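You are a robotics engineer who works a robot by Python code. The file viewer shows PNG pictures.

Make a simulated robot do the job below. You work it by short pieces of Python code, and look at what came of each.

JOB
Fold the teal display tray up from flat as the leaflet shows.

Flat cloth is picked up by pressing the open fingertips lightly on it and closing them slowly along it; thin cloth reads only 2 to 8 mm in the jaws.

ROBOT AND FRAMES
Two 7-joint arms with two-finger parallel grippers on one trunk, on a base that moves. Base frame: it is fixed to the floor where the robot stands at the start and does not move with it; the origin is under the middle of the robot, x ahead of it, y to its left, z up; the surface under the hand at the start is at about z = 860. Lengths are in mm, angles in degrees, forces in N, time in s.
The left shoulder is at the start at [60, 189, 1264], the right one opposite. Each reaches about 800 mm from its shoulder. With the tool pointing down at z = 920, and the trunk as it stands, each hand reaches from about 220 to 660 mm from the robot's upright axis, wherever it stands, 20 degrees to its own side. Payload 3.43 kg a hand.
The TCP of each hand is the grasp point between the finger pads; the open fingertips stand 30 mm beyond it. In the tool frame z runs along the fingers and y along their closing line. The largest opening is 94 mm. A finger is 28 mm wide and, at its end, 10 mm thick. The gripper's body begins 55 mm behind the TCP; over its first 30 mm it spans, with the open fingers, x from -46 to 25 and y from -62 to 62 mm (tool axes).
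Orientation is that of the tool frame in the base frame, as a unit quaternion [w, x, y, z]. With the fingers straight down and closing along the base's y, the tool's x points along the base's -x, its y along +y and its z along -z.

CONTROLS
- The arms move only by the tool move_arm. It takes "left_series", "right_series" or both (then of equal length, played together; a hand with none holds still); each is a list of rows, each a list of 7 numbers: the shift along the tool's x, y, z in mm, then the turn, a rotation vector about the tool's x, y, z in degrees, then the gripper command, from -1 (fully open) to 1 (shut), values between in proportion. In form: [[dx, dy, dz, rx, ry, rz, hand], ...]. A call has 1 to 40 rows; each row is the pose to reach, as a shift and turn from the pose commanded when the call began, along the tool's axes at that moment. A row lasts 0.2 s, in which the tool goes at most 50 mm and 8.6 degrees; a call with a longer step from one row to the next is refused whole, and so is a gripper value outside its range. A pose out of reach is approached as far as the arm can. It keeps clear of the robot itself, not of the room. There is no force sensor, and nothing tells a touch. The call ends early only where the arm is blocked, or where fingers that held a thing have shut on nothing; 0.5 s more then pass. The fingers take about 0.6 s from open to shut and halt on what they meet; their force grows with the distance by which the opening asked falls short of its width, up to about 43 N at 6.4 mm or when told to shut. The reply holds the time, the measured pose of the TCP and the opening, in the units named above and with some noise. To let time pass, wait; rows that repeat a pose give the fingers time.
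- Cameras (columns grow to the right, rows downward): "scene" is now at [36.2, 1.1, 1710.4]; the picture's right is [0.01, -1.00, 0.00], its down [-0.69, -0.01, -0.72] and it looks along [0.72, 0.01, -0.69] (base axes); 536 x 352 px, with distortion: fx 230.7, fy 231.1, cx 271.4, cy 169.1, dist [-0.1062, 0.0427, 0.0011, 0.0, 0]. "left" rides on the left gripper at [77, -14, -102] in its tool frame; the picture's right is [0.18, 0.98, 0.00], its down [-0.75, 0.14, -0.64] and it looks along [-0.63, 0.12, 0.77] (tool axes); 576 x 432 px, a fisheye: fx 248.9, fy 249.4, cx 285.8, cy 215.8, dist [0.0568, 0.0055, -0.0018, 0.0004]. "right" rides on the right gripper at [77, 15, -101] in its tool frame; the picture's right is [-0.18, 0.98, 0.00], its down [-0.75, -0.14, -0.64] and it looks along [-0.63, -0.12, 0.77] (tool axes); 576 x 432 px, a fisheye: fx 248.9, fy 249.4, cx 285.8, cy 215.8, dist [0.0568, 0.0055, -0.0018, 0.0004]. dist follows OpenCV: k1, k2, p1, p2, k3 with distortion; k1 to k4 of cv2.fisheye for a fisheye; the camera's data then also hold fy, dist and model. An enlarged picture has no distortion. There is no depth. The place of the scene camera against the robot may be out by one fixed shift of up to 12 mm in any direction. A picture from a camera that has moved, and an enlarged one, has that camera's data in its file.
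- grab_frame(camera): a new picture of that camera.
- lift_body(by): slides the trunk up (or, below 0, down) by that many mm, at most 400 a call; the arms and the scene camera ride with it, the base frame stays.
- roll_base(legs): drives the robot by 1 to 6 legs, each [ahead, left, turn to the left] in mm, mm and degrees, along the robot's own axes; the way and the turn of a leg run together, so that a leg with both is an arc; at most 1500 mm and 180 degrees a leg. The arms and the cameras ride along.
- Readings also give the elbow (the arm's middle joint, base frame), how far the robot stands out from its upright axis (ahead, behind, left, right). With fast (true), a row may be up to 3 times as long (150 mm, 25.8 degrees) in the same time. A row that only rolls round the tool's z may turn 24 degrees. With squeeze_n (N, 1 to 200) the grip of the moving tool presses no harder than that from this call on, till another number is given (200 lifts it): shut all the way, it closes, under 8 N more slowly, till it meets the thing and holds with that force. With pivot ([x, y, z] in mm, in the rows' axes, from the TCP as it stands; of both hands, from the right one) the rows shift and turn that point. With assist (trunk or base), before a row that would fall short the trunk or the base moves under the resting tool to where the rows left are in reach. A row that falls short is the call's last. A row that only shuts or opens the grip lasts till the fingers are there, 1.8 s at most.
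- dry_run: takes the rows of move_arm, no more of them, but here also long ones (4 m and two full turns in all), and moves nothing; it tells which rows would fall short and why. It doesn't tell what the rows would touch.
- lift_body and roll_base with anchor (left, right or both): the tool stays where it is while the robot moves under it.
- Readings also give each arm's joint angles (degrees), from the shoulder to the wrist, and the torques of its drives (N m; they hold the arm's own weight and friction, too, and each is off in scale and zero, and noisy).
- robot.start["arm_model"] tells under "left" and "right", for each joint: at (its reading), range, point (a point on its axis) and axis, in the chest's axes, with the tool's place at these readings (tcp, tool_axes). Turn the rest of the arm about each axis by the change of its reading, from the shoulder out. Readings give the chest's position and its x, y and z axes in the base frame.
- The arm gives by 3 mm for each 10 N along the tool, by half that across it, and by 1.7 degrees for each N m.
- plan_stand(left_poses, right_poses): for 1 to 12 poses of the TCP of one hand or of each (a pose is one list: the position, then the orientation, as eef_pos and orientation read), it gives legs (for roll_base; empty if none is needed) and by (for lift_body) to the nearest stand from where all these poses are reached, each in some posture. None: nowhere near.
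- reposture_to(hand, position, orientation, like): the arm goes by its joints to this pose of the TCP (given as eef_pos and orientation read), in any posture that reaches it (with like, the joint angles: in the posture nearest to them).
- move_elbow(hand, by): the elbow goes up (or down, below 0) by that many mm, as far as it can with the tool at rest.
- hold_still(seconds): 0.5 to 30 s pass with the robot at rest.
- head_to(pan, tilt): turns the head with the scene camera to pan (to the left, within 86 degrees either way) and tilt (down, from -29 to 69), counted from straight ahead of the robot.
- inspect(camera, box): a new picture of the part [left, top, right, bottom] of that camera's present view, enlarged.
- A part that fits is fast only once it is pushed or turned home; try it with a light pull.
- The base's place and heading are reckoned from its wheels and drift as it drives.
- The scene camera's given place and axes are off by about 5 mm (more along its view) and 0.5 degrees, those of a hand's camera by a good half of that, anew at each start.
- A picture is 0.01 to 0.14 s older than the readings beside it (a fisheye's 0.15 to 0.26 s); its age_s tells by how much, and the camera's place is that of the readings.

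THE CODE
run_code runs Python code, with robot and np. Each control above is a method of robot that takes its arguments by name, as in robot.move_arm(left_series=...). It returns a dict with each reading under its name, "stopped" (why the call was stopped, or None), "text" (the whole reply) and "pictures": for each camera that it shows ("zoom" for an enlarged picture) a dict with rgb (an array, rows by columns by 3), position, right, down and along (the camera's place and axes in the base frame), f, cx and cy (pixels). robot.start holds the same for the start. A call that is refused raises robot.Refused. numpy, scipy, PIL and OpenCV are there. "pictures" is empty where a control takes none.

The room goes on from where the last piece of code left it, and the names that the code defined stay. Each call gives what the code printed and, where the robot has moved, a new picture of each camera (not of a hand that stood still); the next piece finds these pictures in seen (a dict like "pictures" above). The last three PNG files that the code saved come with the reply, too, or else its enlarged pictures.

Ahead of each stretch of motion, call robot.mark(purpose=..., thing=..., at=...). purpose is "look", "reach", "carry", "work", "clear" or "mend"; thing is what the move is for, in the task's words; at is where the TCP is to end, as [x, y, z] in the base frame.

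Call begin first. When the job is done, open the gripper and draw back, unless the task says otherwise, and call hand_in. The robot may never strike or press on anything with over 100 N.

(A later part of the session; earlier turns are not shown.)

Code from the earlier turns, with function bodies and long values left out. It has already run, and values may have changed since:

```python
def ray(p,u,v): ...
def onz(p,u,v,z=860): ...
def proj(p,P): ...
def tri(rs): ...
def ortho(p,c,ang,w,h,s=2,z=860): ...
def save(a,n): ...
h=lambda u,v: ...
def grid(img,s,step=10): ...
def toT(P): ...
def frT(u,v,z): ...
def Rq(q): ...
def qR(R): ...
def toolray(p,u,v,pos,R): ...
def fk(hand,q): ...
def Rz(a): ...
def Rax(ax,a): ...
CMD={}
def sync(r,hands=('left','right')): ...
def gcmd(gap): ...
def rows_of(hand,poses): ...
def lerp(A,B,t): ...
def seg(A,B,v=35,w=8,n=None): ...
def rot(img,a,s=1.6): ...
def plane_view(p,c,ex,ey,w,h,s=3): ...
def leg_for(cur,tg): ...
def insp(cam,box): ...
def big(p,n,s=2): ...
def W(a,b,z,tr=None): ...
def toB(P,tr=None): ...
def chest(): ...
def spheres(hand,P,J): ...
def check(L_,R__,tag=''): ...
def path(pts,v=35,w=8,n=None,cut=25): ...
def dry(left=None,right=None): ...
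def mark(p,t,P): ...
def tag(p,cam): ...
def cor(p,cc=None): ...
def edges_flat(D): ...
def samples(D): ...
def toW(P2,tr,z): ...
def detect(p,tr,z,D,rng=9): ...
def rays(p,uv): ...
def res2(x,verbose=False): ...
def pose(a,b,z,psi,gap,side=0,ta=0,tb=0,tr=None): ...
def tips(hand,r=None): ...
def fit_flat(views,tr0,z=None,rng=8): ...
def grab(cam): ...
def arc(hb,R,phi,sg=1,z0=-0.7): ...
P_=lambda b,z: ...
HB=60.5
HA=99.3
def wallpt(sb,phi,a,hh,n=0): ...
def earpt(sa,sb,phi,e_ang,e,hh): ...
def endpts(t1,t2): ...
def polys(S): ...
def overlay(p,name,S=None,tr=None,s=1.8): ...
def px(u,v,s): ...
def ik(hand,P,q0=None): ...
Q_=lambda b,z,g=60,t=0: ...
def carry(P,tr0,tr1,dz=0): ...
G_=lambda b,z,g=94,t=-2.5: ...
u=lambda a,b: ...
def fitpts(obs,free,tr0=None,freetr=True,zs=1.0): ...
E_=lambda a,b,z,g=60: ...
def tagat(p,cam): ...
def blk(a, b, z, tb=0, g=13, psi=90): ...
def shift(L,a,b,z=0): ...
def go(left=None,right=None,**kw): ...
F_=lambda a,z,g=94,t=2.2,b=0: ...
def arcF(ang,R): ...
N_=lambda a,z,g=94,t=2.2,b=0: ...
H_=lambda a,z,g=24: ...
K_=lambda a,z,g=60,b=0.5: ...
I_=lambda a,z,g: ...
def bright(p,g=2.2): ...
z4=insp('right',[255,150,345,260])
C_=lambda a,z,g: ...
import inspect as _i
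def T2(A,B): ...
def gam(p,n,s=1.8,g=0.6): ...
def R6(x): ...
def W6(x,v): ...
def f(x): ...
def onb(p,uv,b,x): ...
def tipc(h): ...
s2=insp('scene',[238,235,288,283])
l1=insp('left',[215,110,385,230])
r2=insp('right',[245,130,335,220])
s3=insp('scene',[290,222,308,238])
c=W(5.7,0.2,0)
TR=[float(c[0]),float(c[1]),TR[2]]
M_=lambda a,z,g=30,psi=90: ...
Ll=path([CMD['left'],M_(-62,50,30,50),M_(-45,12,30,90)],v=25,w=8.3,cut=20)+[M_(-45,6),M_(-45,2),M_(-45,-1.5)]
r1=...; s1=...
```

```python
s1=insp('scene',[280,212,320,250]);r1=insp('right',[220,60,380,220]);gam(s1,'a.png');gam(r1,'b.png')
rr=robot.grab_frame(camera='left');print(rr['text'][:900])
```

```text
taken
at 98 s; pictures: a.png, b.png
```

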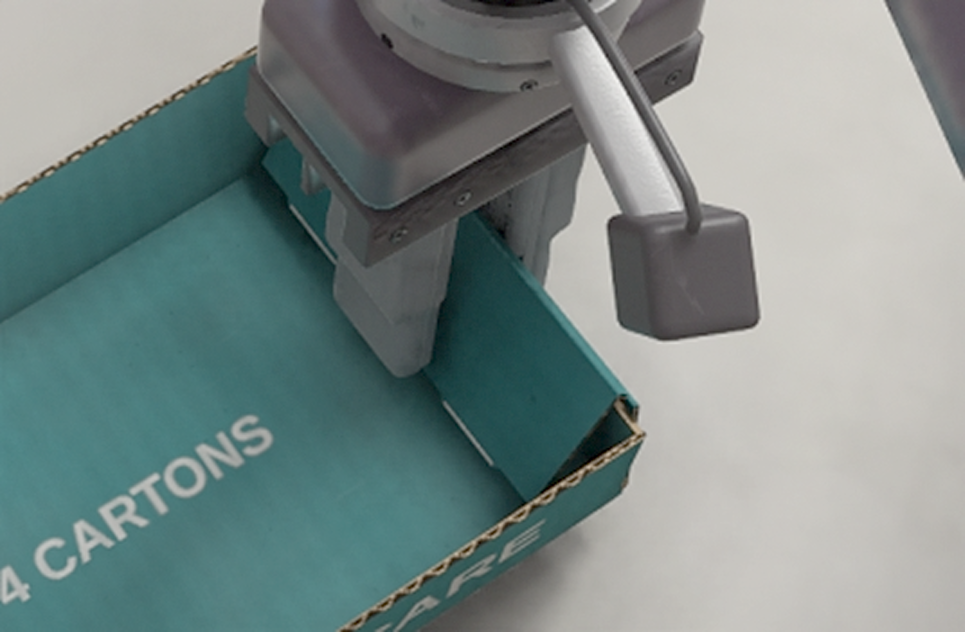

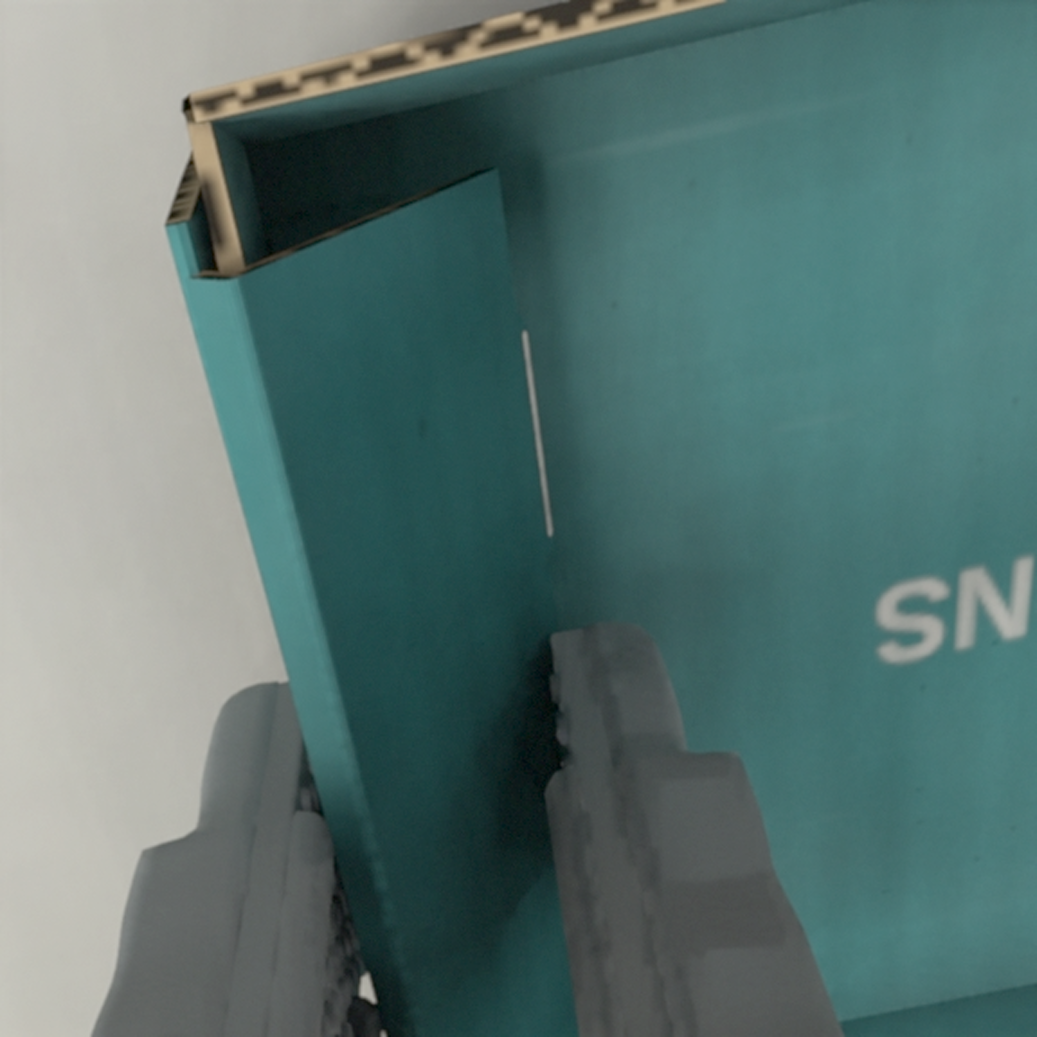

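```python
Ll=path([CMD['left'],M_(-68,50,30,52),M_(-56,12,30,90)],v=25,w=8.3,cut=20)+[M_(-56,6),M_(-56,2),M_(-56,-2)]
for k in (3,6,len(Ll)-1): check(Ll[k],CMD['right'])
print(len(Ll),[toB(p[0]+p[1]@[0,0,30]).round().tolist() for p in Ll])
mark('reach','display tray floor, to hold it down',Ll[-1]);r=go(Ll)
print(tips('right'),tips('left'))
s1=insp('scene',[228,200,338,290]);r1=insp('right',[220,60,380,220]);gam(s1,'a.png');gam(r1,'b.png')
```

```text
arms 31 (37, 46) leaflet 112 wall 72 L [-23.  45.  31.  83.   0.  21.   6.] 0 R [-10.  61.  19.  69.   0.  31. -23.] 0
 arms 13 (37, 46) leaflet 112 wall 72 L [-24.  49.  31.  77.   0.  23.  32.] 0 R [-10.  61.  19.  69.   0.  31. -23.] 0
 arms 19 (42, 46) leaflet 112 wall 72 L [-24.  56.  31.  71.   0.  22.  57.] 0 R [-10.  61.  19.  69.   0.  31. -23.] 0
13 [[-103.0, -4.0, 57.0], [-95.0, -3.0, 55.0], [-87.0, -2.0, 53.0], [-79.0, -1.0, 51.0], [-73.0, -1.0, 47.0], [-67.0, -0.0, 42.0], [-63.0, -0.0, 35.0], [-60.0, 0.0, 27.0], [-58.0, 0.0, 19.0], [-55.0, 0.0, 11.0], [-55.0, 0.0, 5.0], [-55.0, 0.0, 1.0], [-55.0, 0.0, -3.0]]
left [695.9, 93.6, 891.0] err [-0.8  0.3  4. ] [-0.1 -0.1 -0.1] gap 31.3 q [-24.4, 56.6, 27.2, 75.1, -0.2, 21.0, 57.1] tau [-0.25, -10.91, -10.05, -1.35, -0.23, -0.62, 0.09]
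right [704.6, -50.6, 918.4] err [ 0.  -0.8 -1.1] [-0.2  0.1  0. ] gap 24.1 q [-9.8, 60.5, 19.5, 68.8, -0.2, 31.2, -22.4] tau [-0.85, -16.06, -7.3, -2.81, 0.3, 0.17, 0.05]
t 100.7 chest [299.2, 295.8, 1267.2]
[array([77.1, -1.7, 28.4]), array([101.2,  -1.8,  28.4])] [array([-70.9,  -0.7,   1. ]), array([-39.6,  -0.8,   1. ])]
at 101 s; pictures: scene, left, a.png, b.png
```

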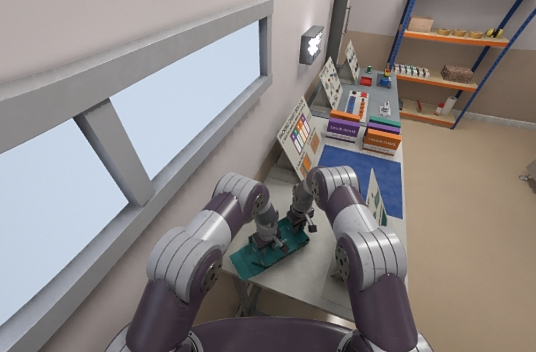

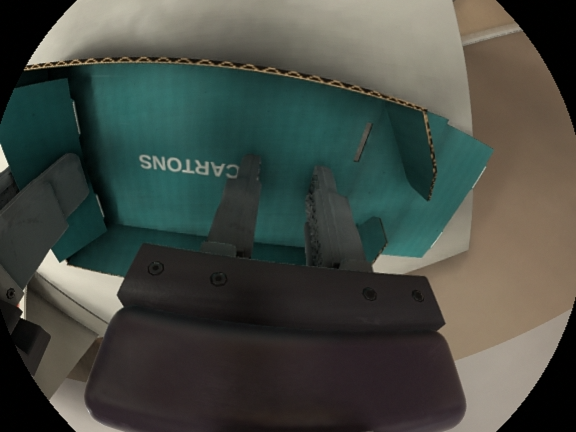

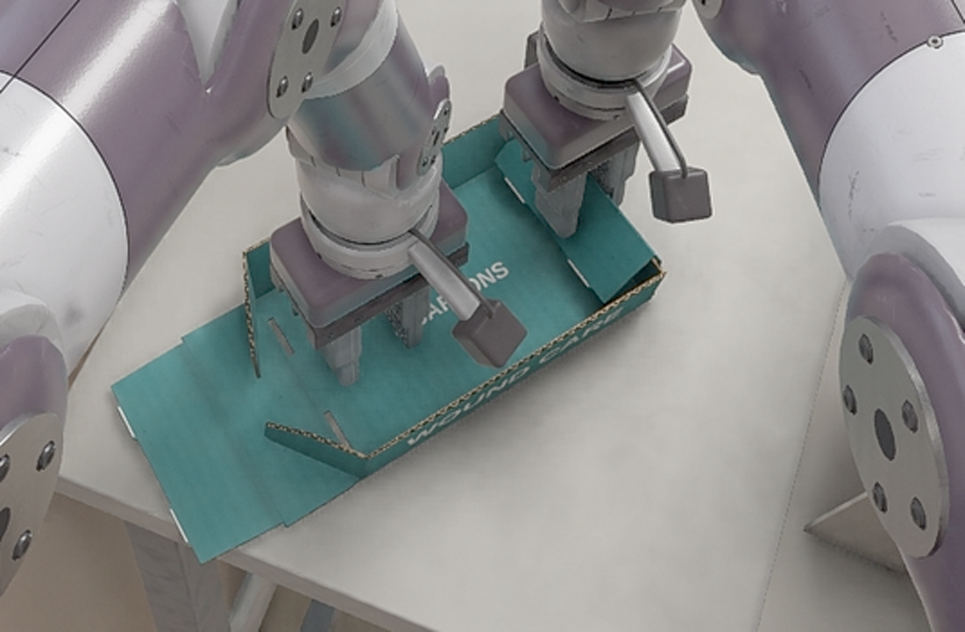

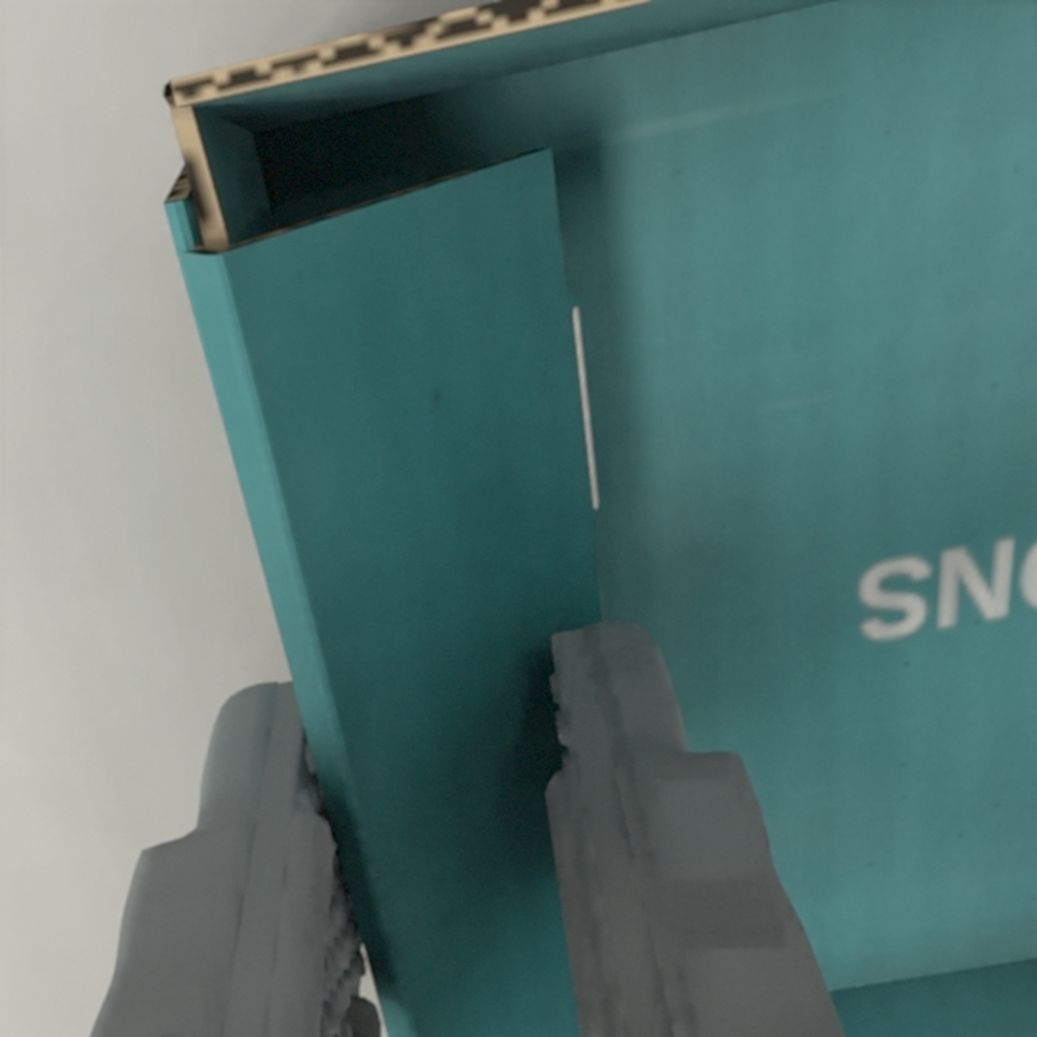

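```python
def intool(p,uv,axis,val):
    o_,d=ray(cor(p),*u(*uv));o2=p['tR'].T@(o_-p['tp']);d2=p['tR'].T@d
    return (o2+d2*(val-o2[axis])/d2[axis]).round(1)
print('tip',intool(r1,(552,635),2,30),intool(r1,(275,683),2,30))
for x in (11,12,13,14): print(x,'tip',intool(r1,(552,635),0,x),'rib',intool(r1,(570,768),0,x),intool(r1,(547,790),0,x),intool(r1,(578,1030),0,x),'step',intool(r1,(688,752),0,x),intool(r1,(738,754),0,x))
l1=insp('left',[0,50,140,290]);gam(l1,'a.png');s1=insp('scene',[280,212,320,250]);gam(s1,'b.png')
s2=insp('scene',[238,235,288,283]);gam(s2,'c.png')
```

```text
tip [13.7 12.6 30. ] [ 13.8 -16.2  30. ]
11 tip [11.  12.7 35.7] rib [11.  12.2  8.2] [11.   9.8  5.1] [ 11.    9.5 -27.4] step [11.  22.6  7.6] [11.  26.7  5.9]
12 tip [12.  12.7 33.5] rib [12.  12.1  6.5] [12.   9.8  3.5] [ 12.    9.5 -28.5] step [12.  22.4  6. ] [12.  26.5  4.3]
13 tip [13.  12.6 31.4] rib [13.  12.1  4.8] [13.   9.8  1.9] [ 13.    9.6 -29.6] step [13.  22.2  4.3] [13.  26.2  2.6]
14 tip [14.  12.6 29.3] rib [14.  12.   3.2] [14.   9.8  0.2] [ 14.    9.6 -30.8] step [14.  22.   2.6] [14.  26.   0.9]
at 101 s; pictures: a.png, b.png, c.png
```

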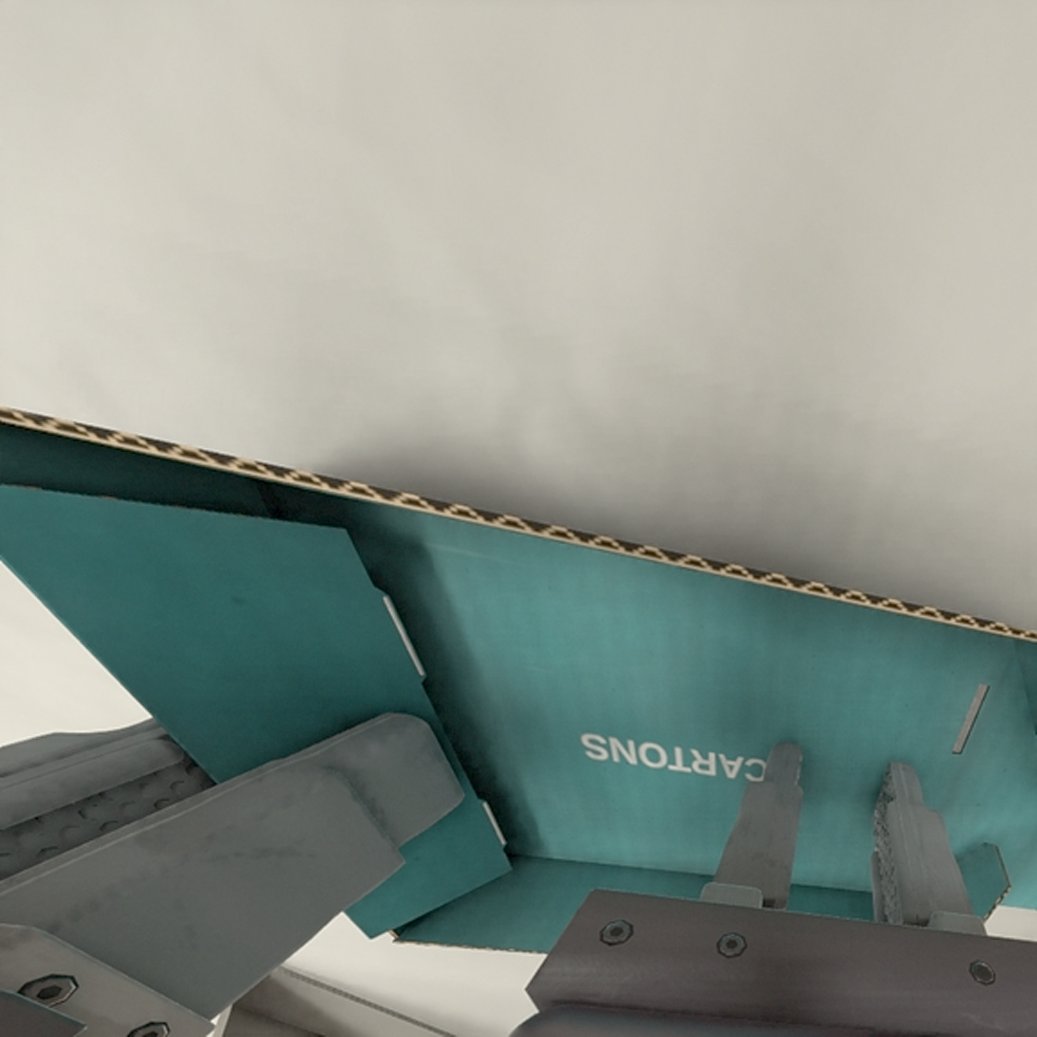

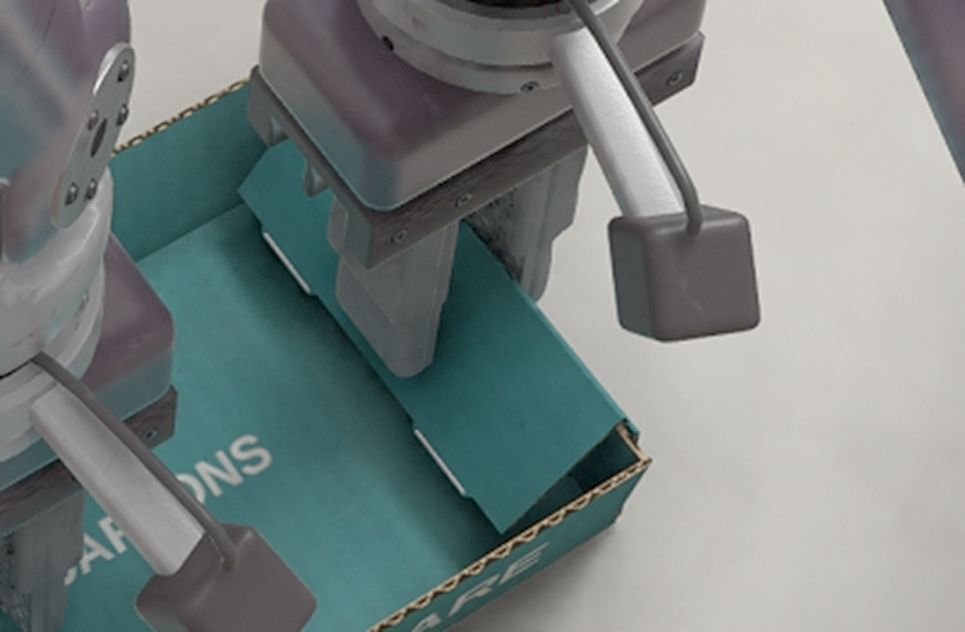

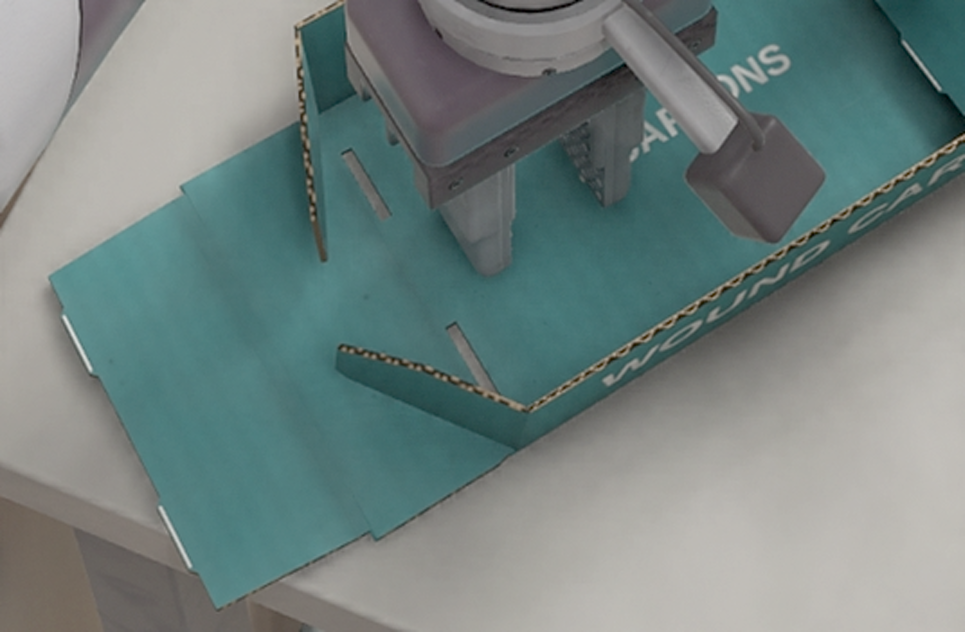

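```python
l2=insp('left',[215,130,365,260]);gam(l2,'a.png')
r2=insp('right',[215,130,365,260]);gam(r2,'b.png')
def intool2(p,uv,axis,val,s=1.5):
    o_,d=ray(cor(p),(uv[0]+.5)/s-.5,(uv[1]+.5)/s-.5);o2=p['tR'].T@(o_-p['tp']);d2=p['tR'].T@d
    return (o2+d2*(val-o2[axis])/d2[axis]).round(1)
print('z4',intool2(z4,(405,14),0,13.7),intool2(z4,(387,230),0,13.7),intool2(z4,(410,720),0,13.7),intool2(z4,(308,720),0,13.7),intool2(z4,(580,180),0,13.7),intool2(z4,(114,252),0,13.7))
print(CMD['right'][2],CMD['left'][2],r2.get('age_s'))
```

```text
z4 [13.7  5.9 30.8] [13.7  3.6  1.4] [ 13.7   3.3 -40.3] [ 13.7  -1.4 -39.5] [13.7 15.8  3.5] [ 13.7 -14.    4.1]
0.4893617021276596 0.36170212765957444 0.167
at 101 s; pictures: a.png, b.png
```

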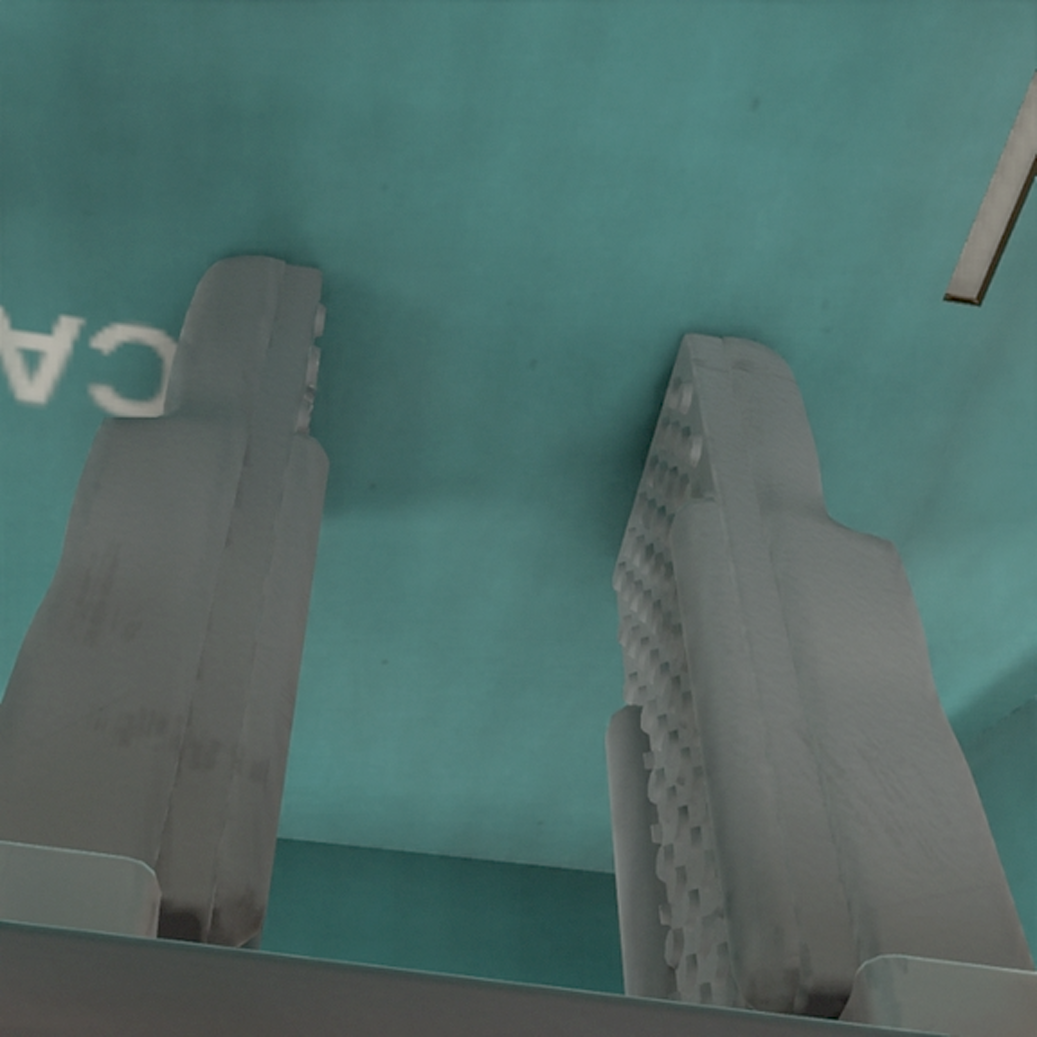

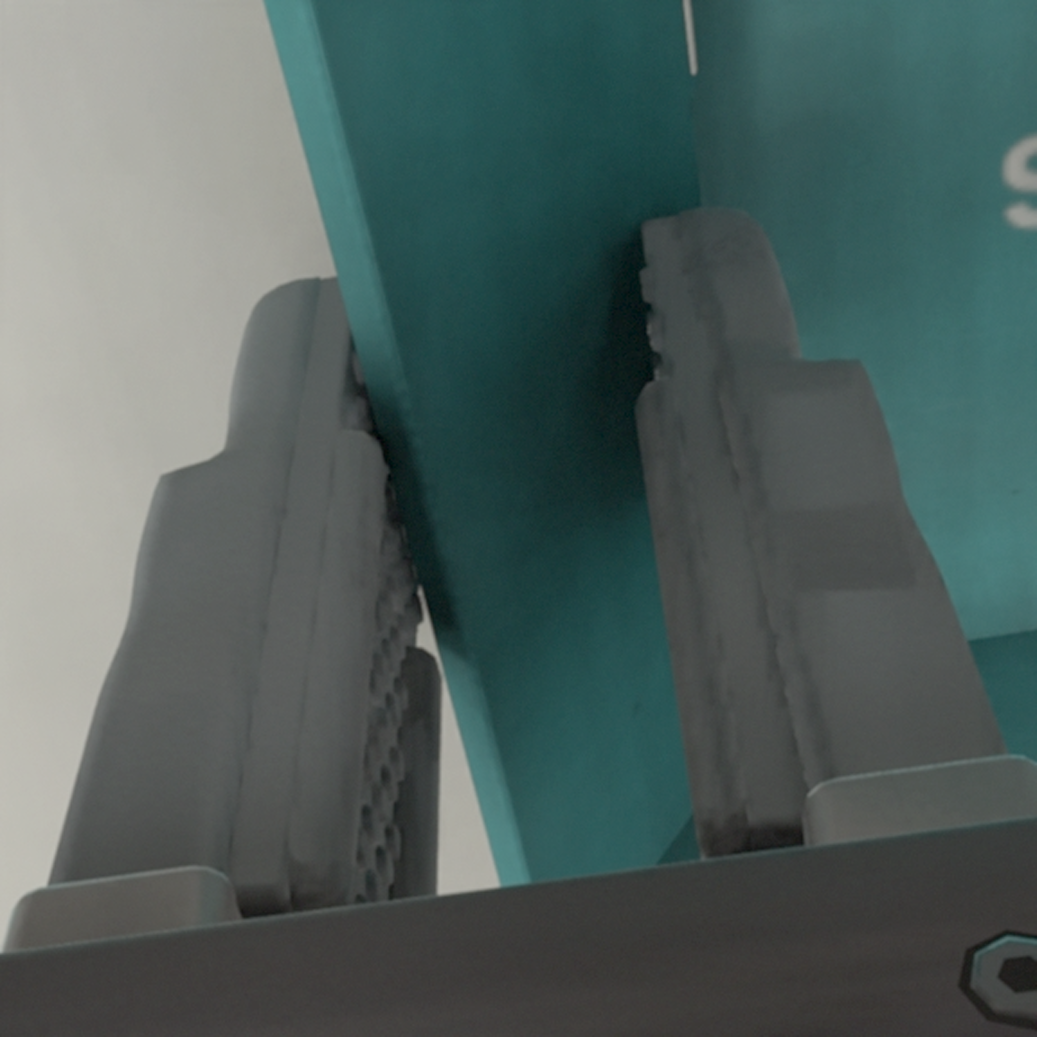

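```python
print(tipc('right'))
Rr=shift([C_(92,28,19),C_(94.5,26.5,14),C_(96.5,25.5,0),C_(98,25,0),C_(98,25,0),C_(98,25,0),C_(98,25,0)],0.3,-1.5)
mark('work','far inner wall, pressed out against the ears',Rr[-1]);r=go(None,Rr,squeeze_n=8)
print(tips('right'),tips('left'))
l1=insp('left',[0,50,140,290]);gam(l1,'a.png');r1=insp('right',[240,55,360,215]);gam(r1,'b.png');s1=insp('scene',[290,222,310,240]);gam(s1,'c.png')
```

```text
[88.2 -1.6 29.5]
left [695.8, 93.8, 891.0] err [-0.9  0.5  4. ] [-0.1 -0.1 -0.1] gap 31.4 q [-24.5, 56.8, 27.0, 74.8, -0.2, 21.3, 57.1] tau [1.06, -11.75, -9.08, -0.82, -0.24, -0.37, -0.01]
right [706.1, -56.1, 913.5] err [0.2 1.6 0.3] [ 0.2 -0.1 -0.3] gap 14.7 q [-9.0, 62.0, 19.0, 67.3, 0.3, 31.6, -23.5] tau [1.39, -13.4, -6.73, -3.5, -0.43, 0.05, -0.03]
t 102.7 chest [298.3, 296.1, 1267.4]
[array([87.2, -0.4, 23.5]), array([101.9,  -0.5,  23.5])] [array([-71.2,  -0.8,   1. ]), array([-39.8,  -0.8,   1. ])]
at 103 s; pictures: scene, right, a.png, b.png, c.png
```

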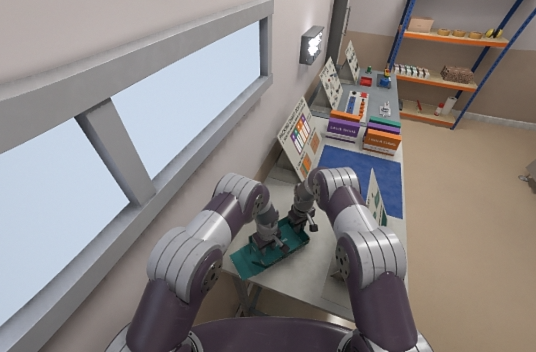

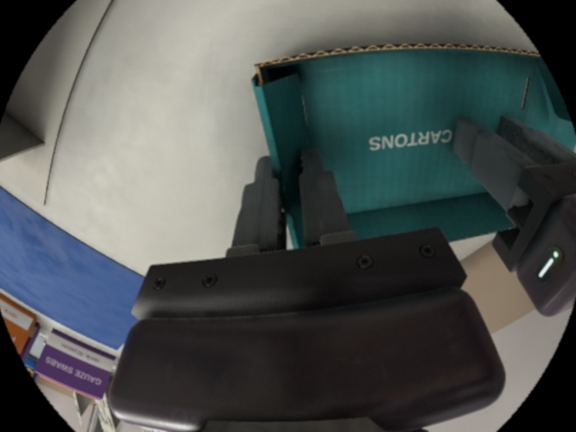

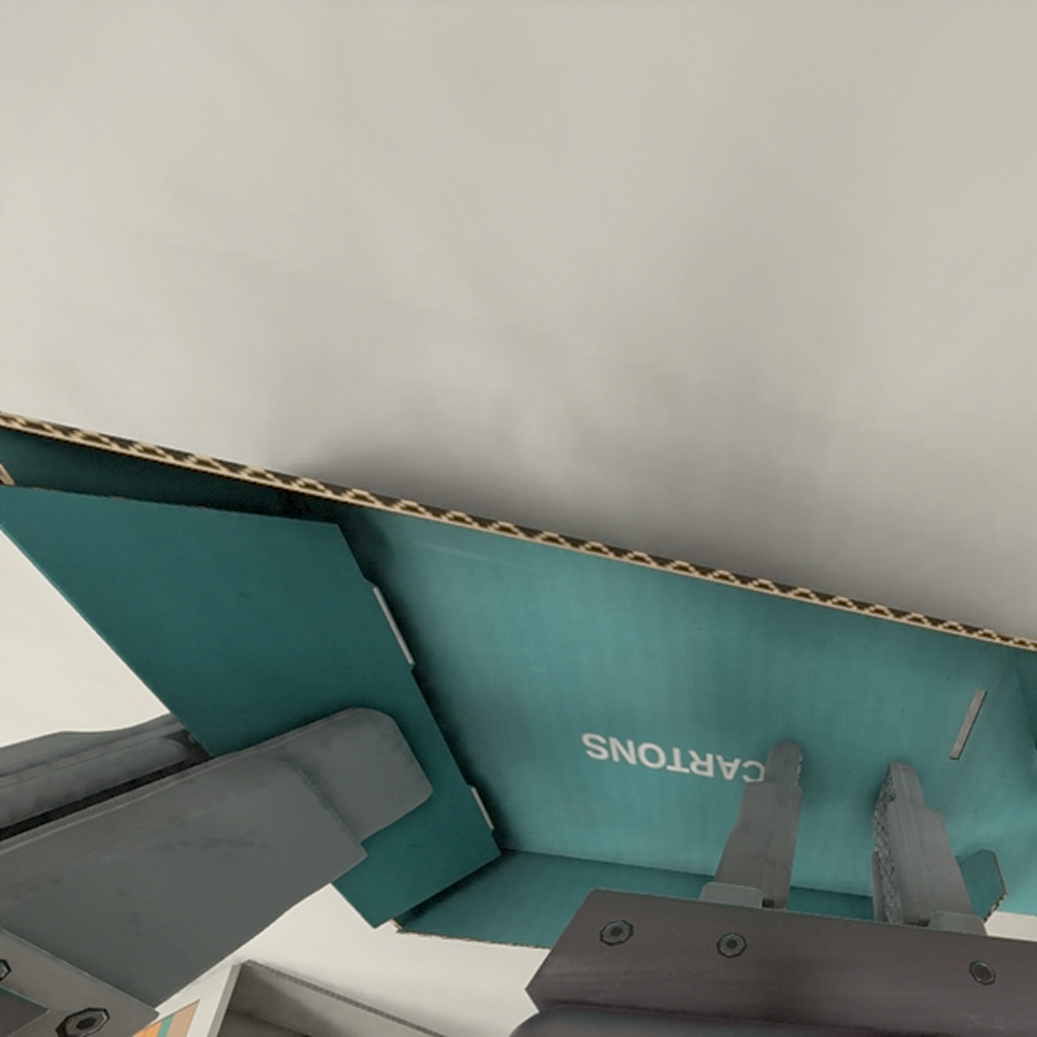

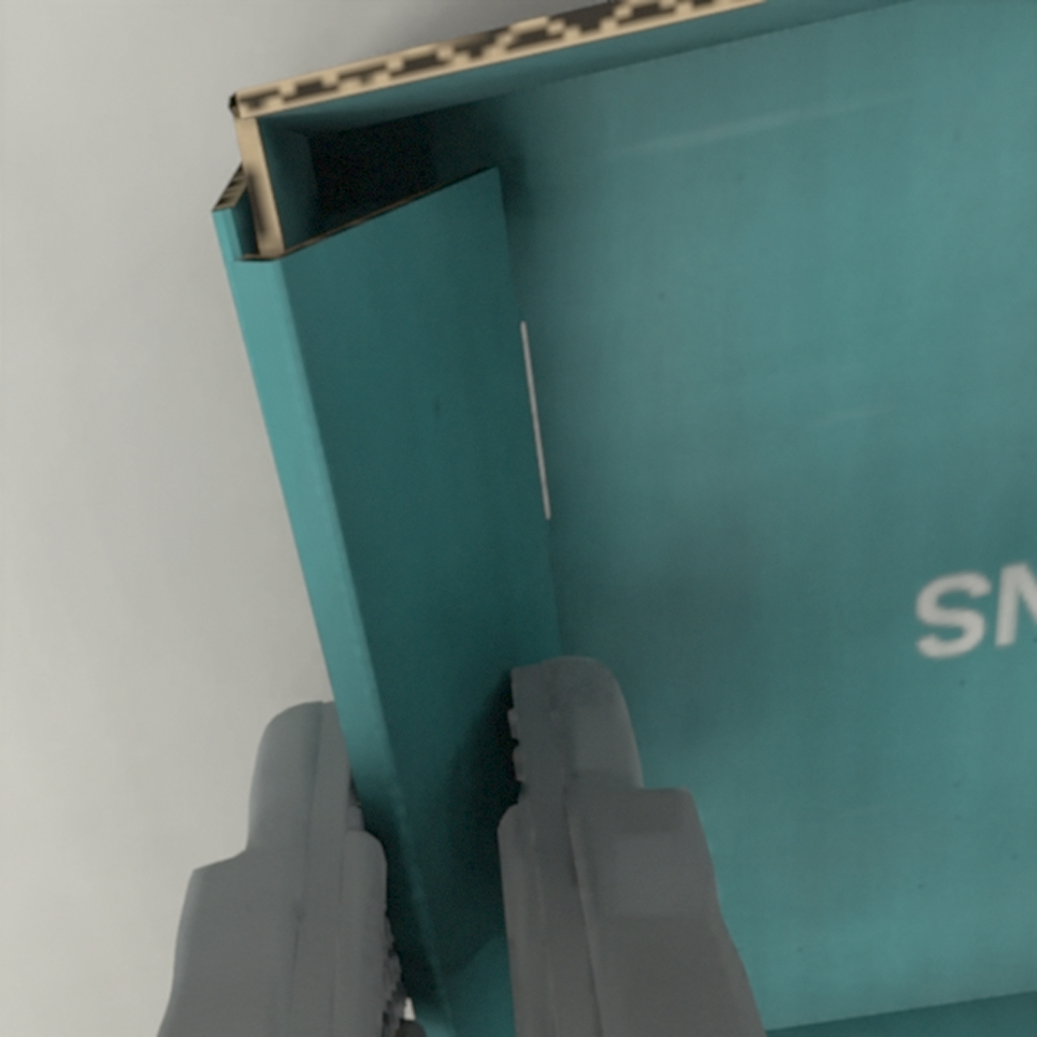

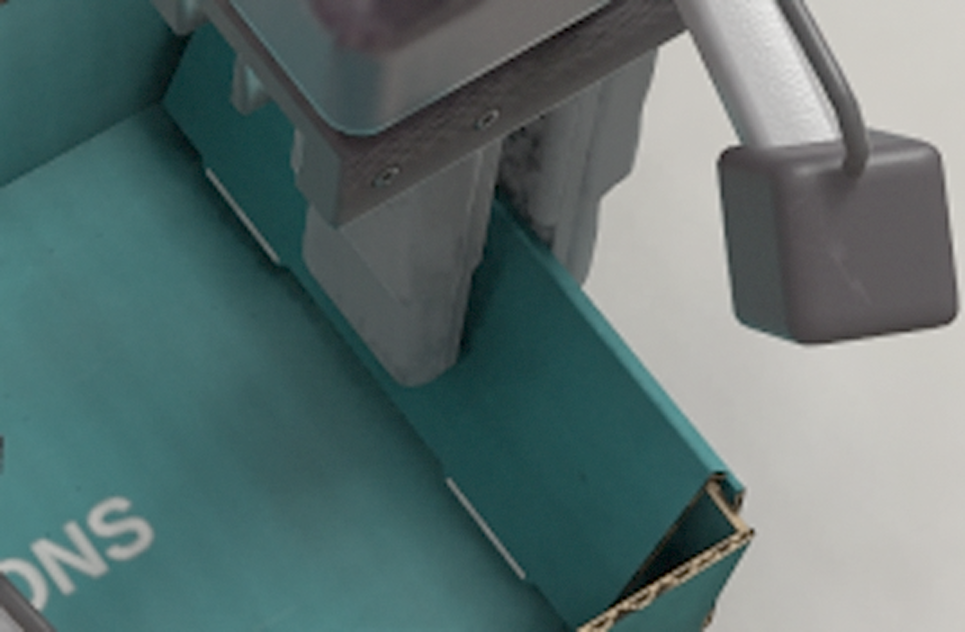

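```python
l1=insp('left',[40,85,110,155]);gam(l1,'a.png',g=0.5);s1=insp('scene',[290,222,310,240]);gam(s1,'c.png')
```

```text
at 103 s; pictures: a.png, c.png
```

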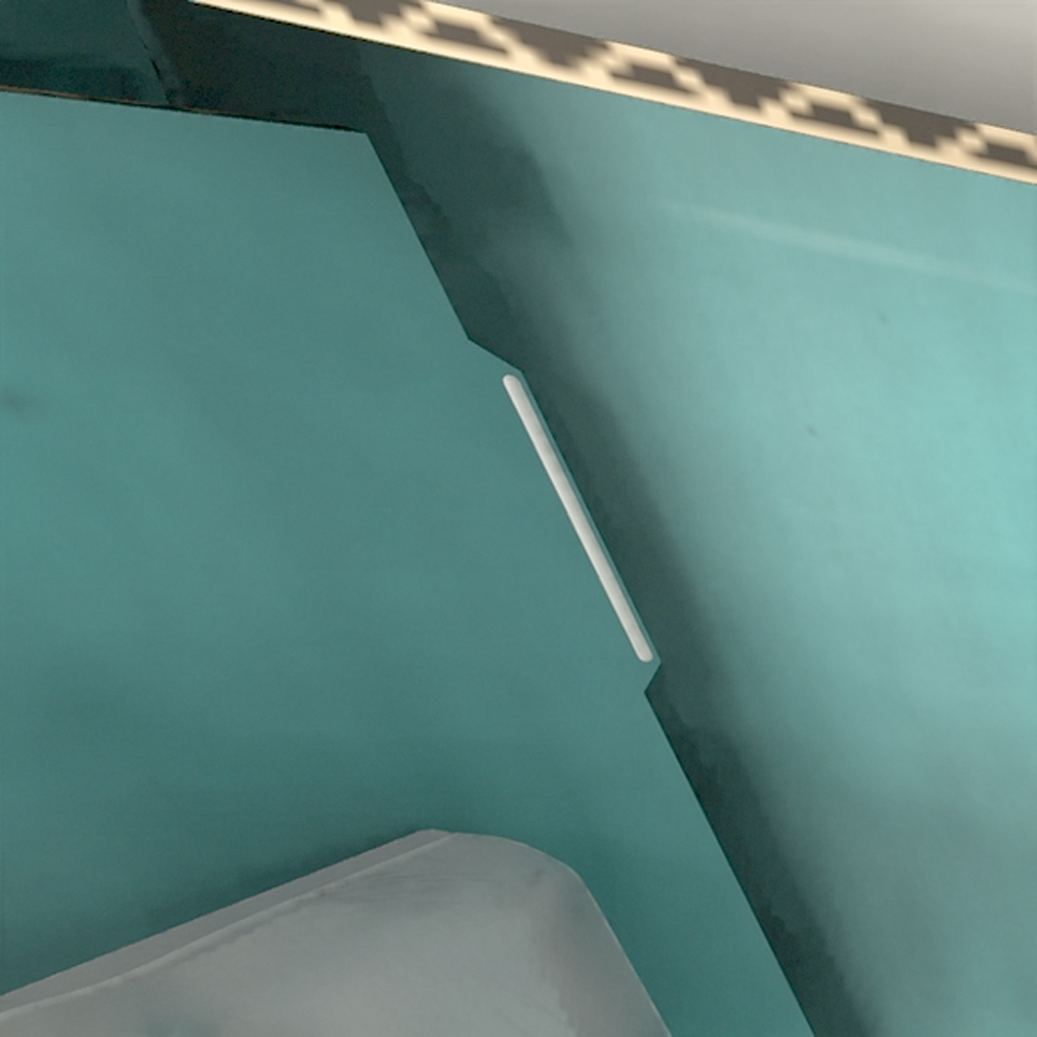

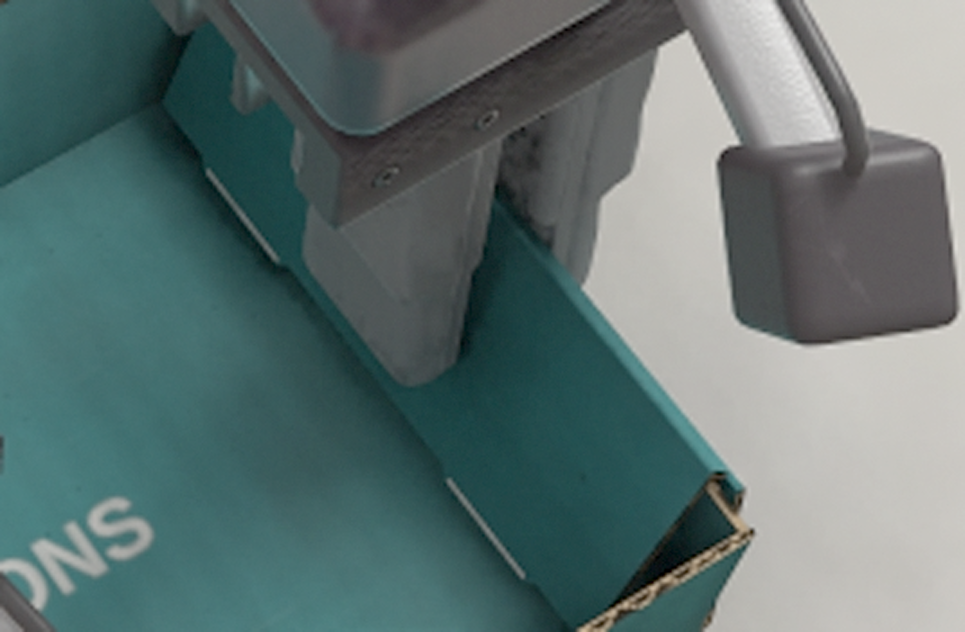

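```python
Rr=shift([C_(99,26.5,0),C_(100,27.5,0),C_(100.5,27.5,0),C_(100.5,27.5,0)],0.3,-1.5)
mark('work','far inner wall, pressed out against the ears',Rr[-1]);r=go(None,Rr,squeeze_n=18)
print(tips('right'),tips('left'))
l1=insp('left',[30,80,100,150]);gam(l1,'a.png',g=0.5);r1=insp('right',[240,55,360,215]);gam(r1,'b.png');s1=insp('scene',[290,222,310,240]);gam(s1,'c.png')
```

```text
left [695.9, 93.4, 891.2] err [-0.8  0.1  4.2] [-0.2 -0.1 -0.1] gap 31.8 q [-24.4, 56.5, 27.2, 75.1, -0.1, 21.0, 56.9] tau [0.25, -10.51, -9.38, -0.99, -0.29, -0.18, 0.1]
right [706.4, -61.5, 915.1] err [ 0.3 -1.3 -0.6] [ 0.1  0.  -0.2] gap 6.0 q [-8.7, 62.1, 18.8, 67.1, 0.1, 32.0, -23.6] tau [0.75, -15.36, -7.76, -3.8, 0.07, 0.17, -0.05]
t 104.2 chest [298.5, 296.4, 1267.4]
[array([97. , -0.5, 25.1]), array([103. ,  -0.5,  25.1])] [array([-70.9,  -0.7,   1.1]), array([-39.1,  -0.8,   1.3])]
at 104 s; pictures: scene, right, a.png, b.png, c.png
```

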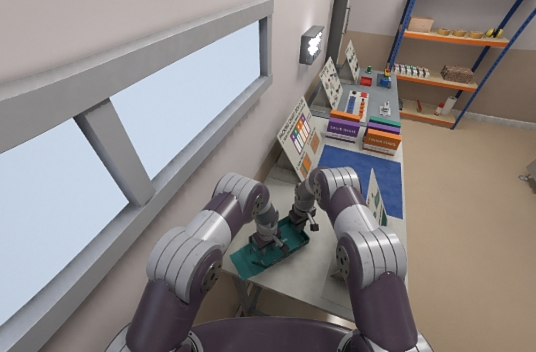

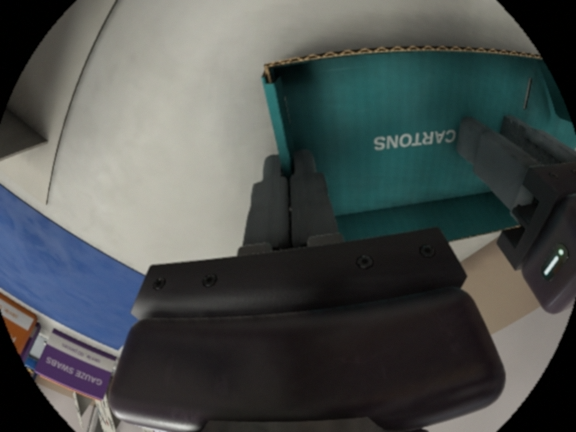

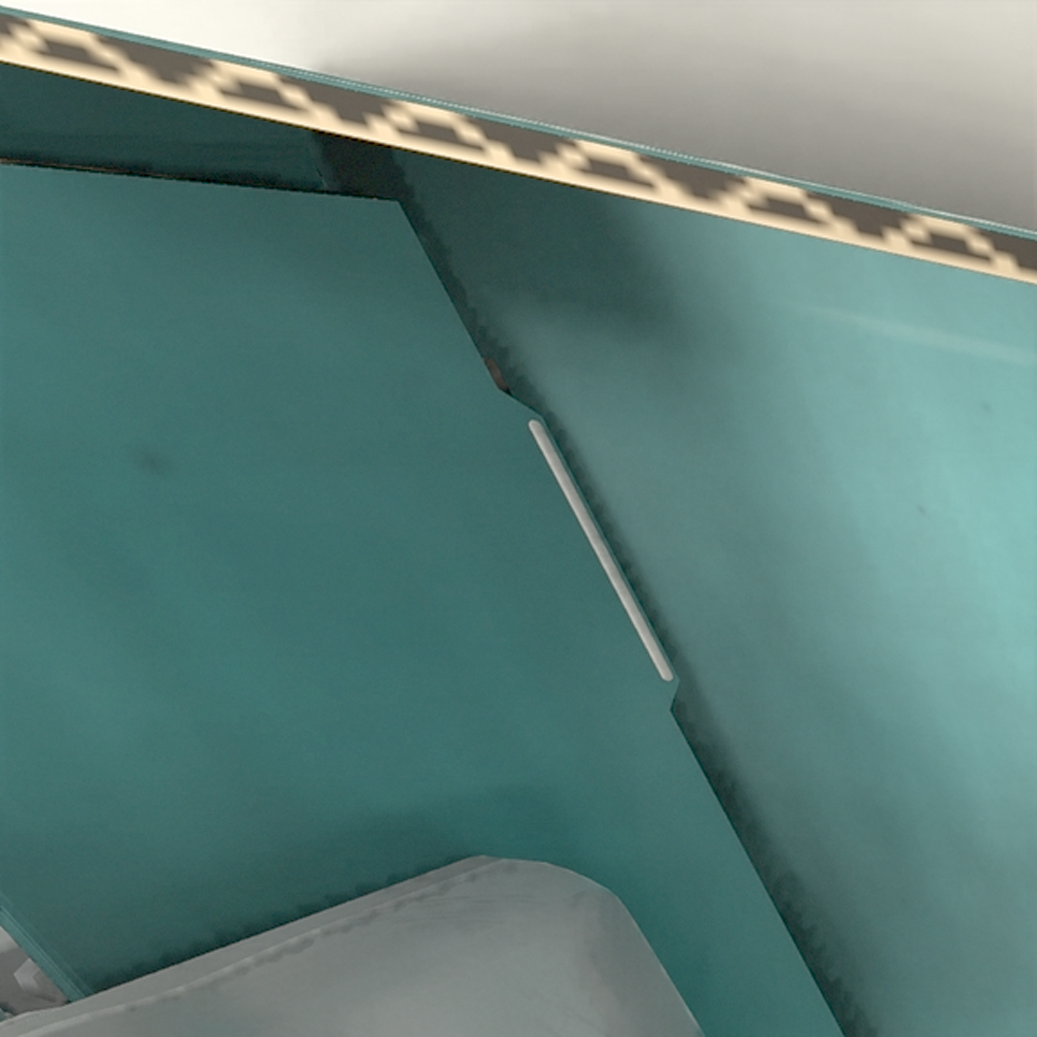

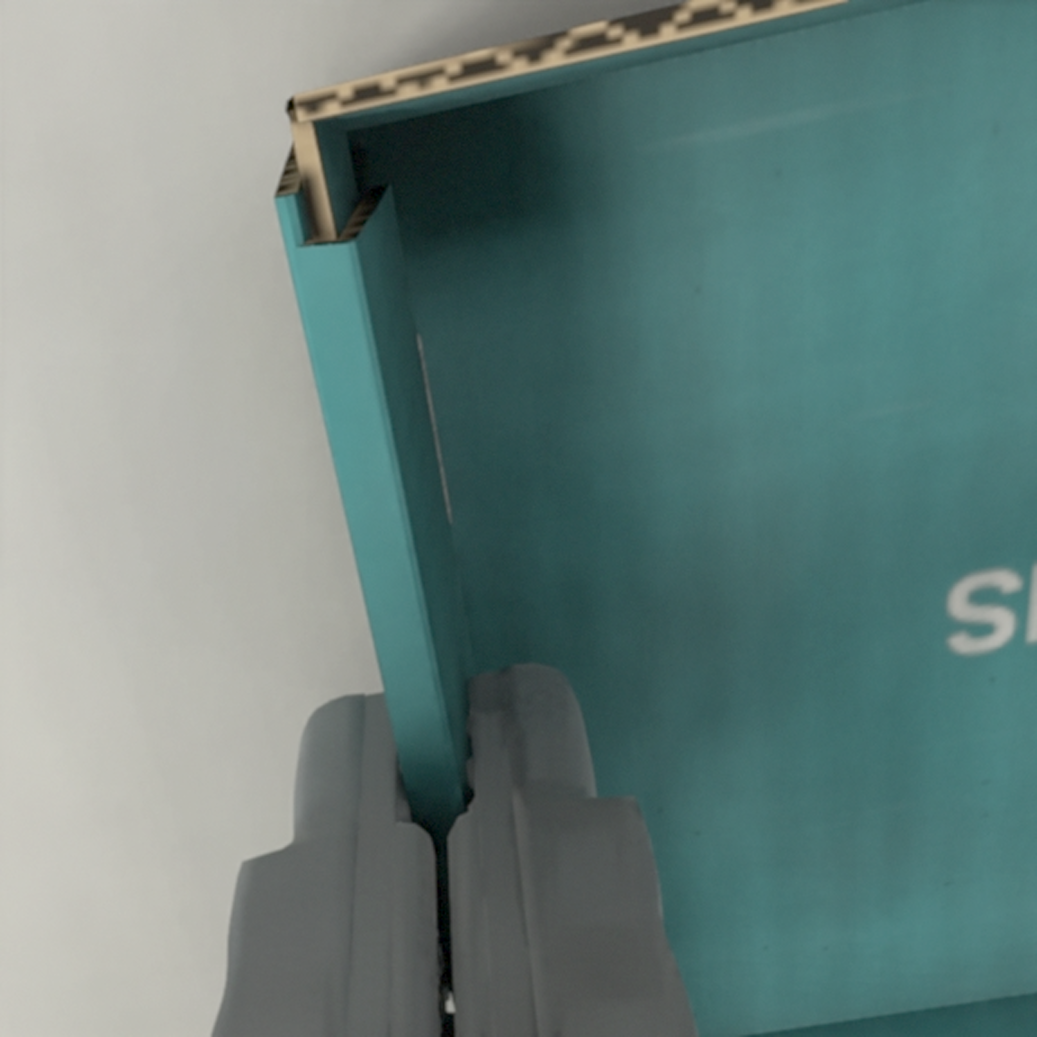

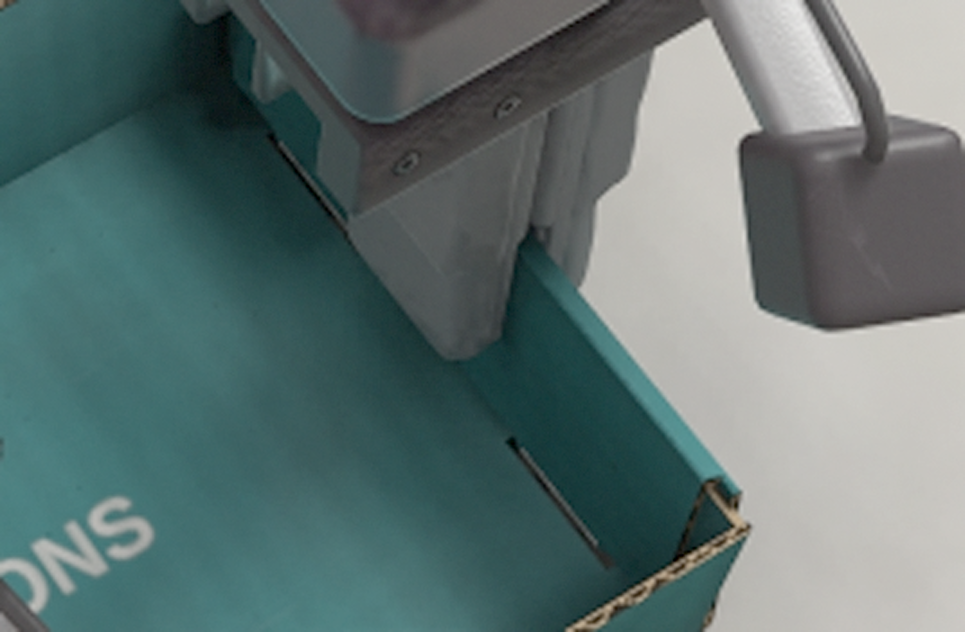

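```python
l0=insp('left',[30,80,100,150]);gam(l0,'c.png',g=0.5)
Rr=shift([C_(99.8,24,0),C_(99.3,20,0),C_(99,16,0),C_(99,13,0),C_(99,13,0)],0.3,-1.5)
mark('work','far inner wall, its top pressed down',Rr[-1]);r=go(None,Rr,squeeze_n=14)
print(tips('right'),tips('left'))
l1=insp('left',[30,80,100,150]);gam(l1,'a.png',g=0.5);r1=insp('right',[240,55,360,215]);gam(r1,'b.png')
```

```text
left [695.8, 93.6, 891.0] err [-0.9  0.3  4. ] [ 0.  -0.2  0. ] gap 31.8 q [-24.4, 57.1, 26.9, 74.5, -0.5, 21.3, 57.3] tau [-1.2, -11.74, -8.53, -0.44, -0.01, 0.2, -0.01]
right [707.4, -61.1, 911.5] err [ 1.4 -2.4 10.3] [-0.6 -0.2  0. ] gap 5.5 q [-8.9, 63.2, 18.6, 66.1, -0.9, 31.9, -22.6] tau [-3.01, -5.59, -1.16, 0.9, 0.86, -0.45, 0.04]
t 105.8 chest [295.3, 296.8, 1266.1]
[array([97.3,  0.6, 21.5]), array([102.8,   0.6,  21.5])] [array([-71.3,  -0.8,   1. ]), array([-39.5,  -0.8,   1. ])]
at 106 s; pictures: scene, right, c.png, a.png, b.png
```

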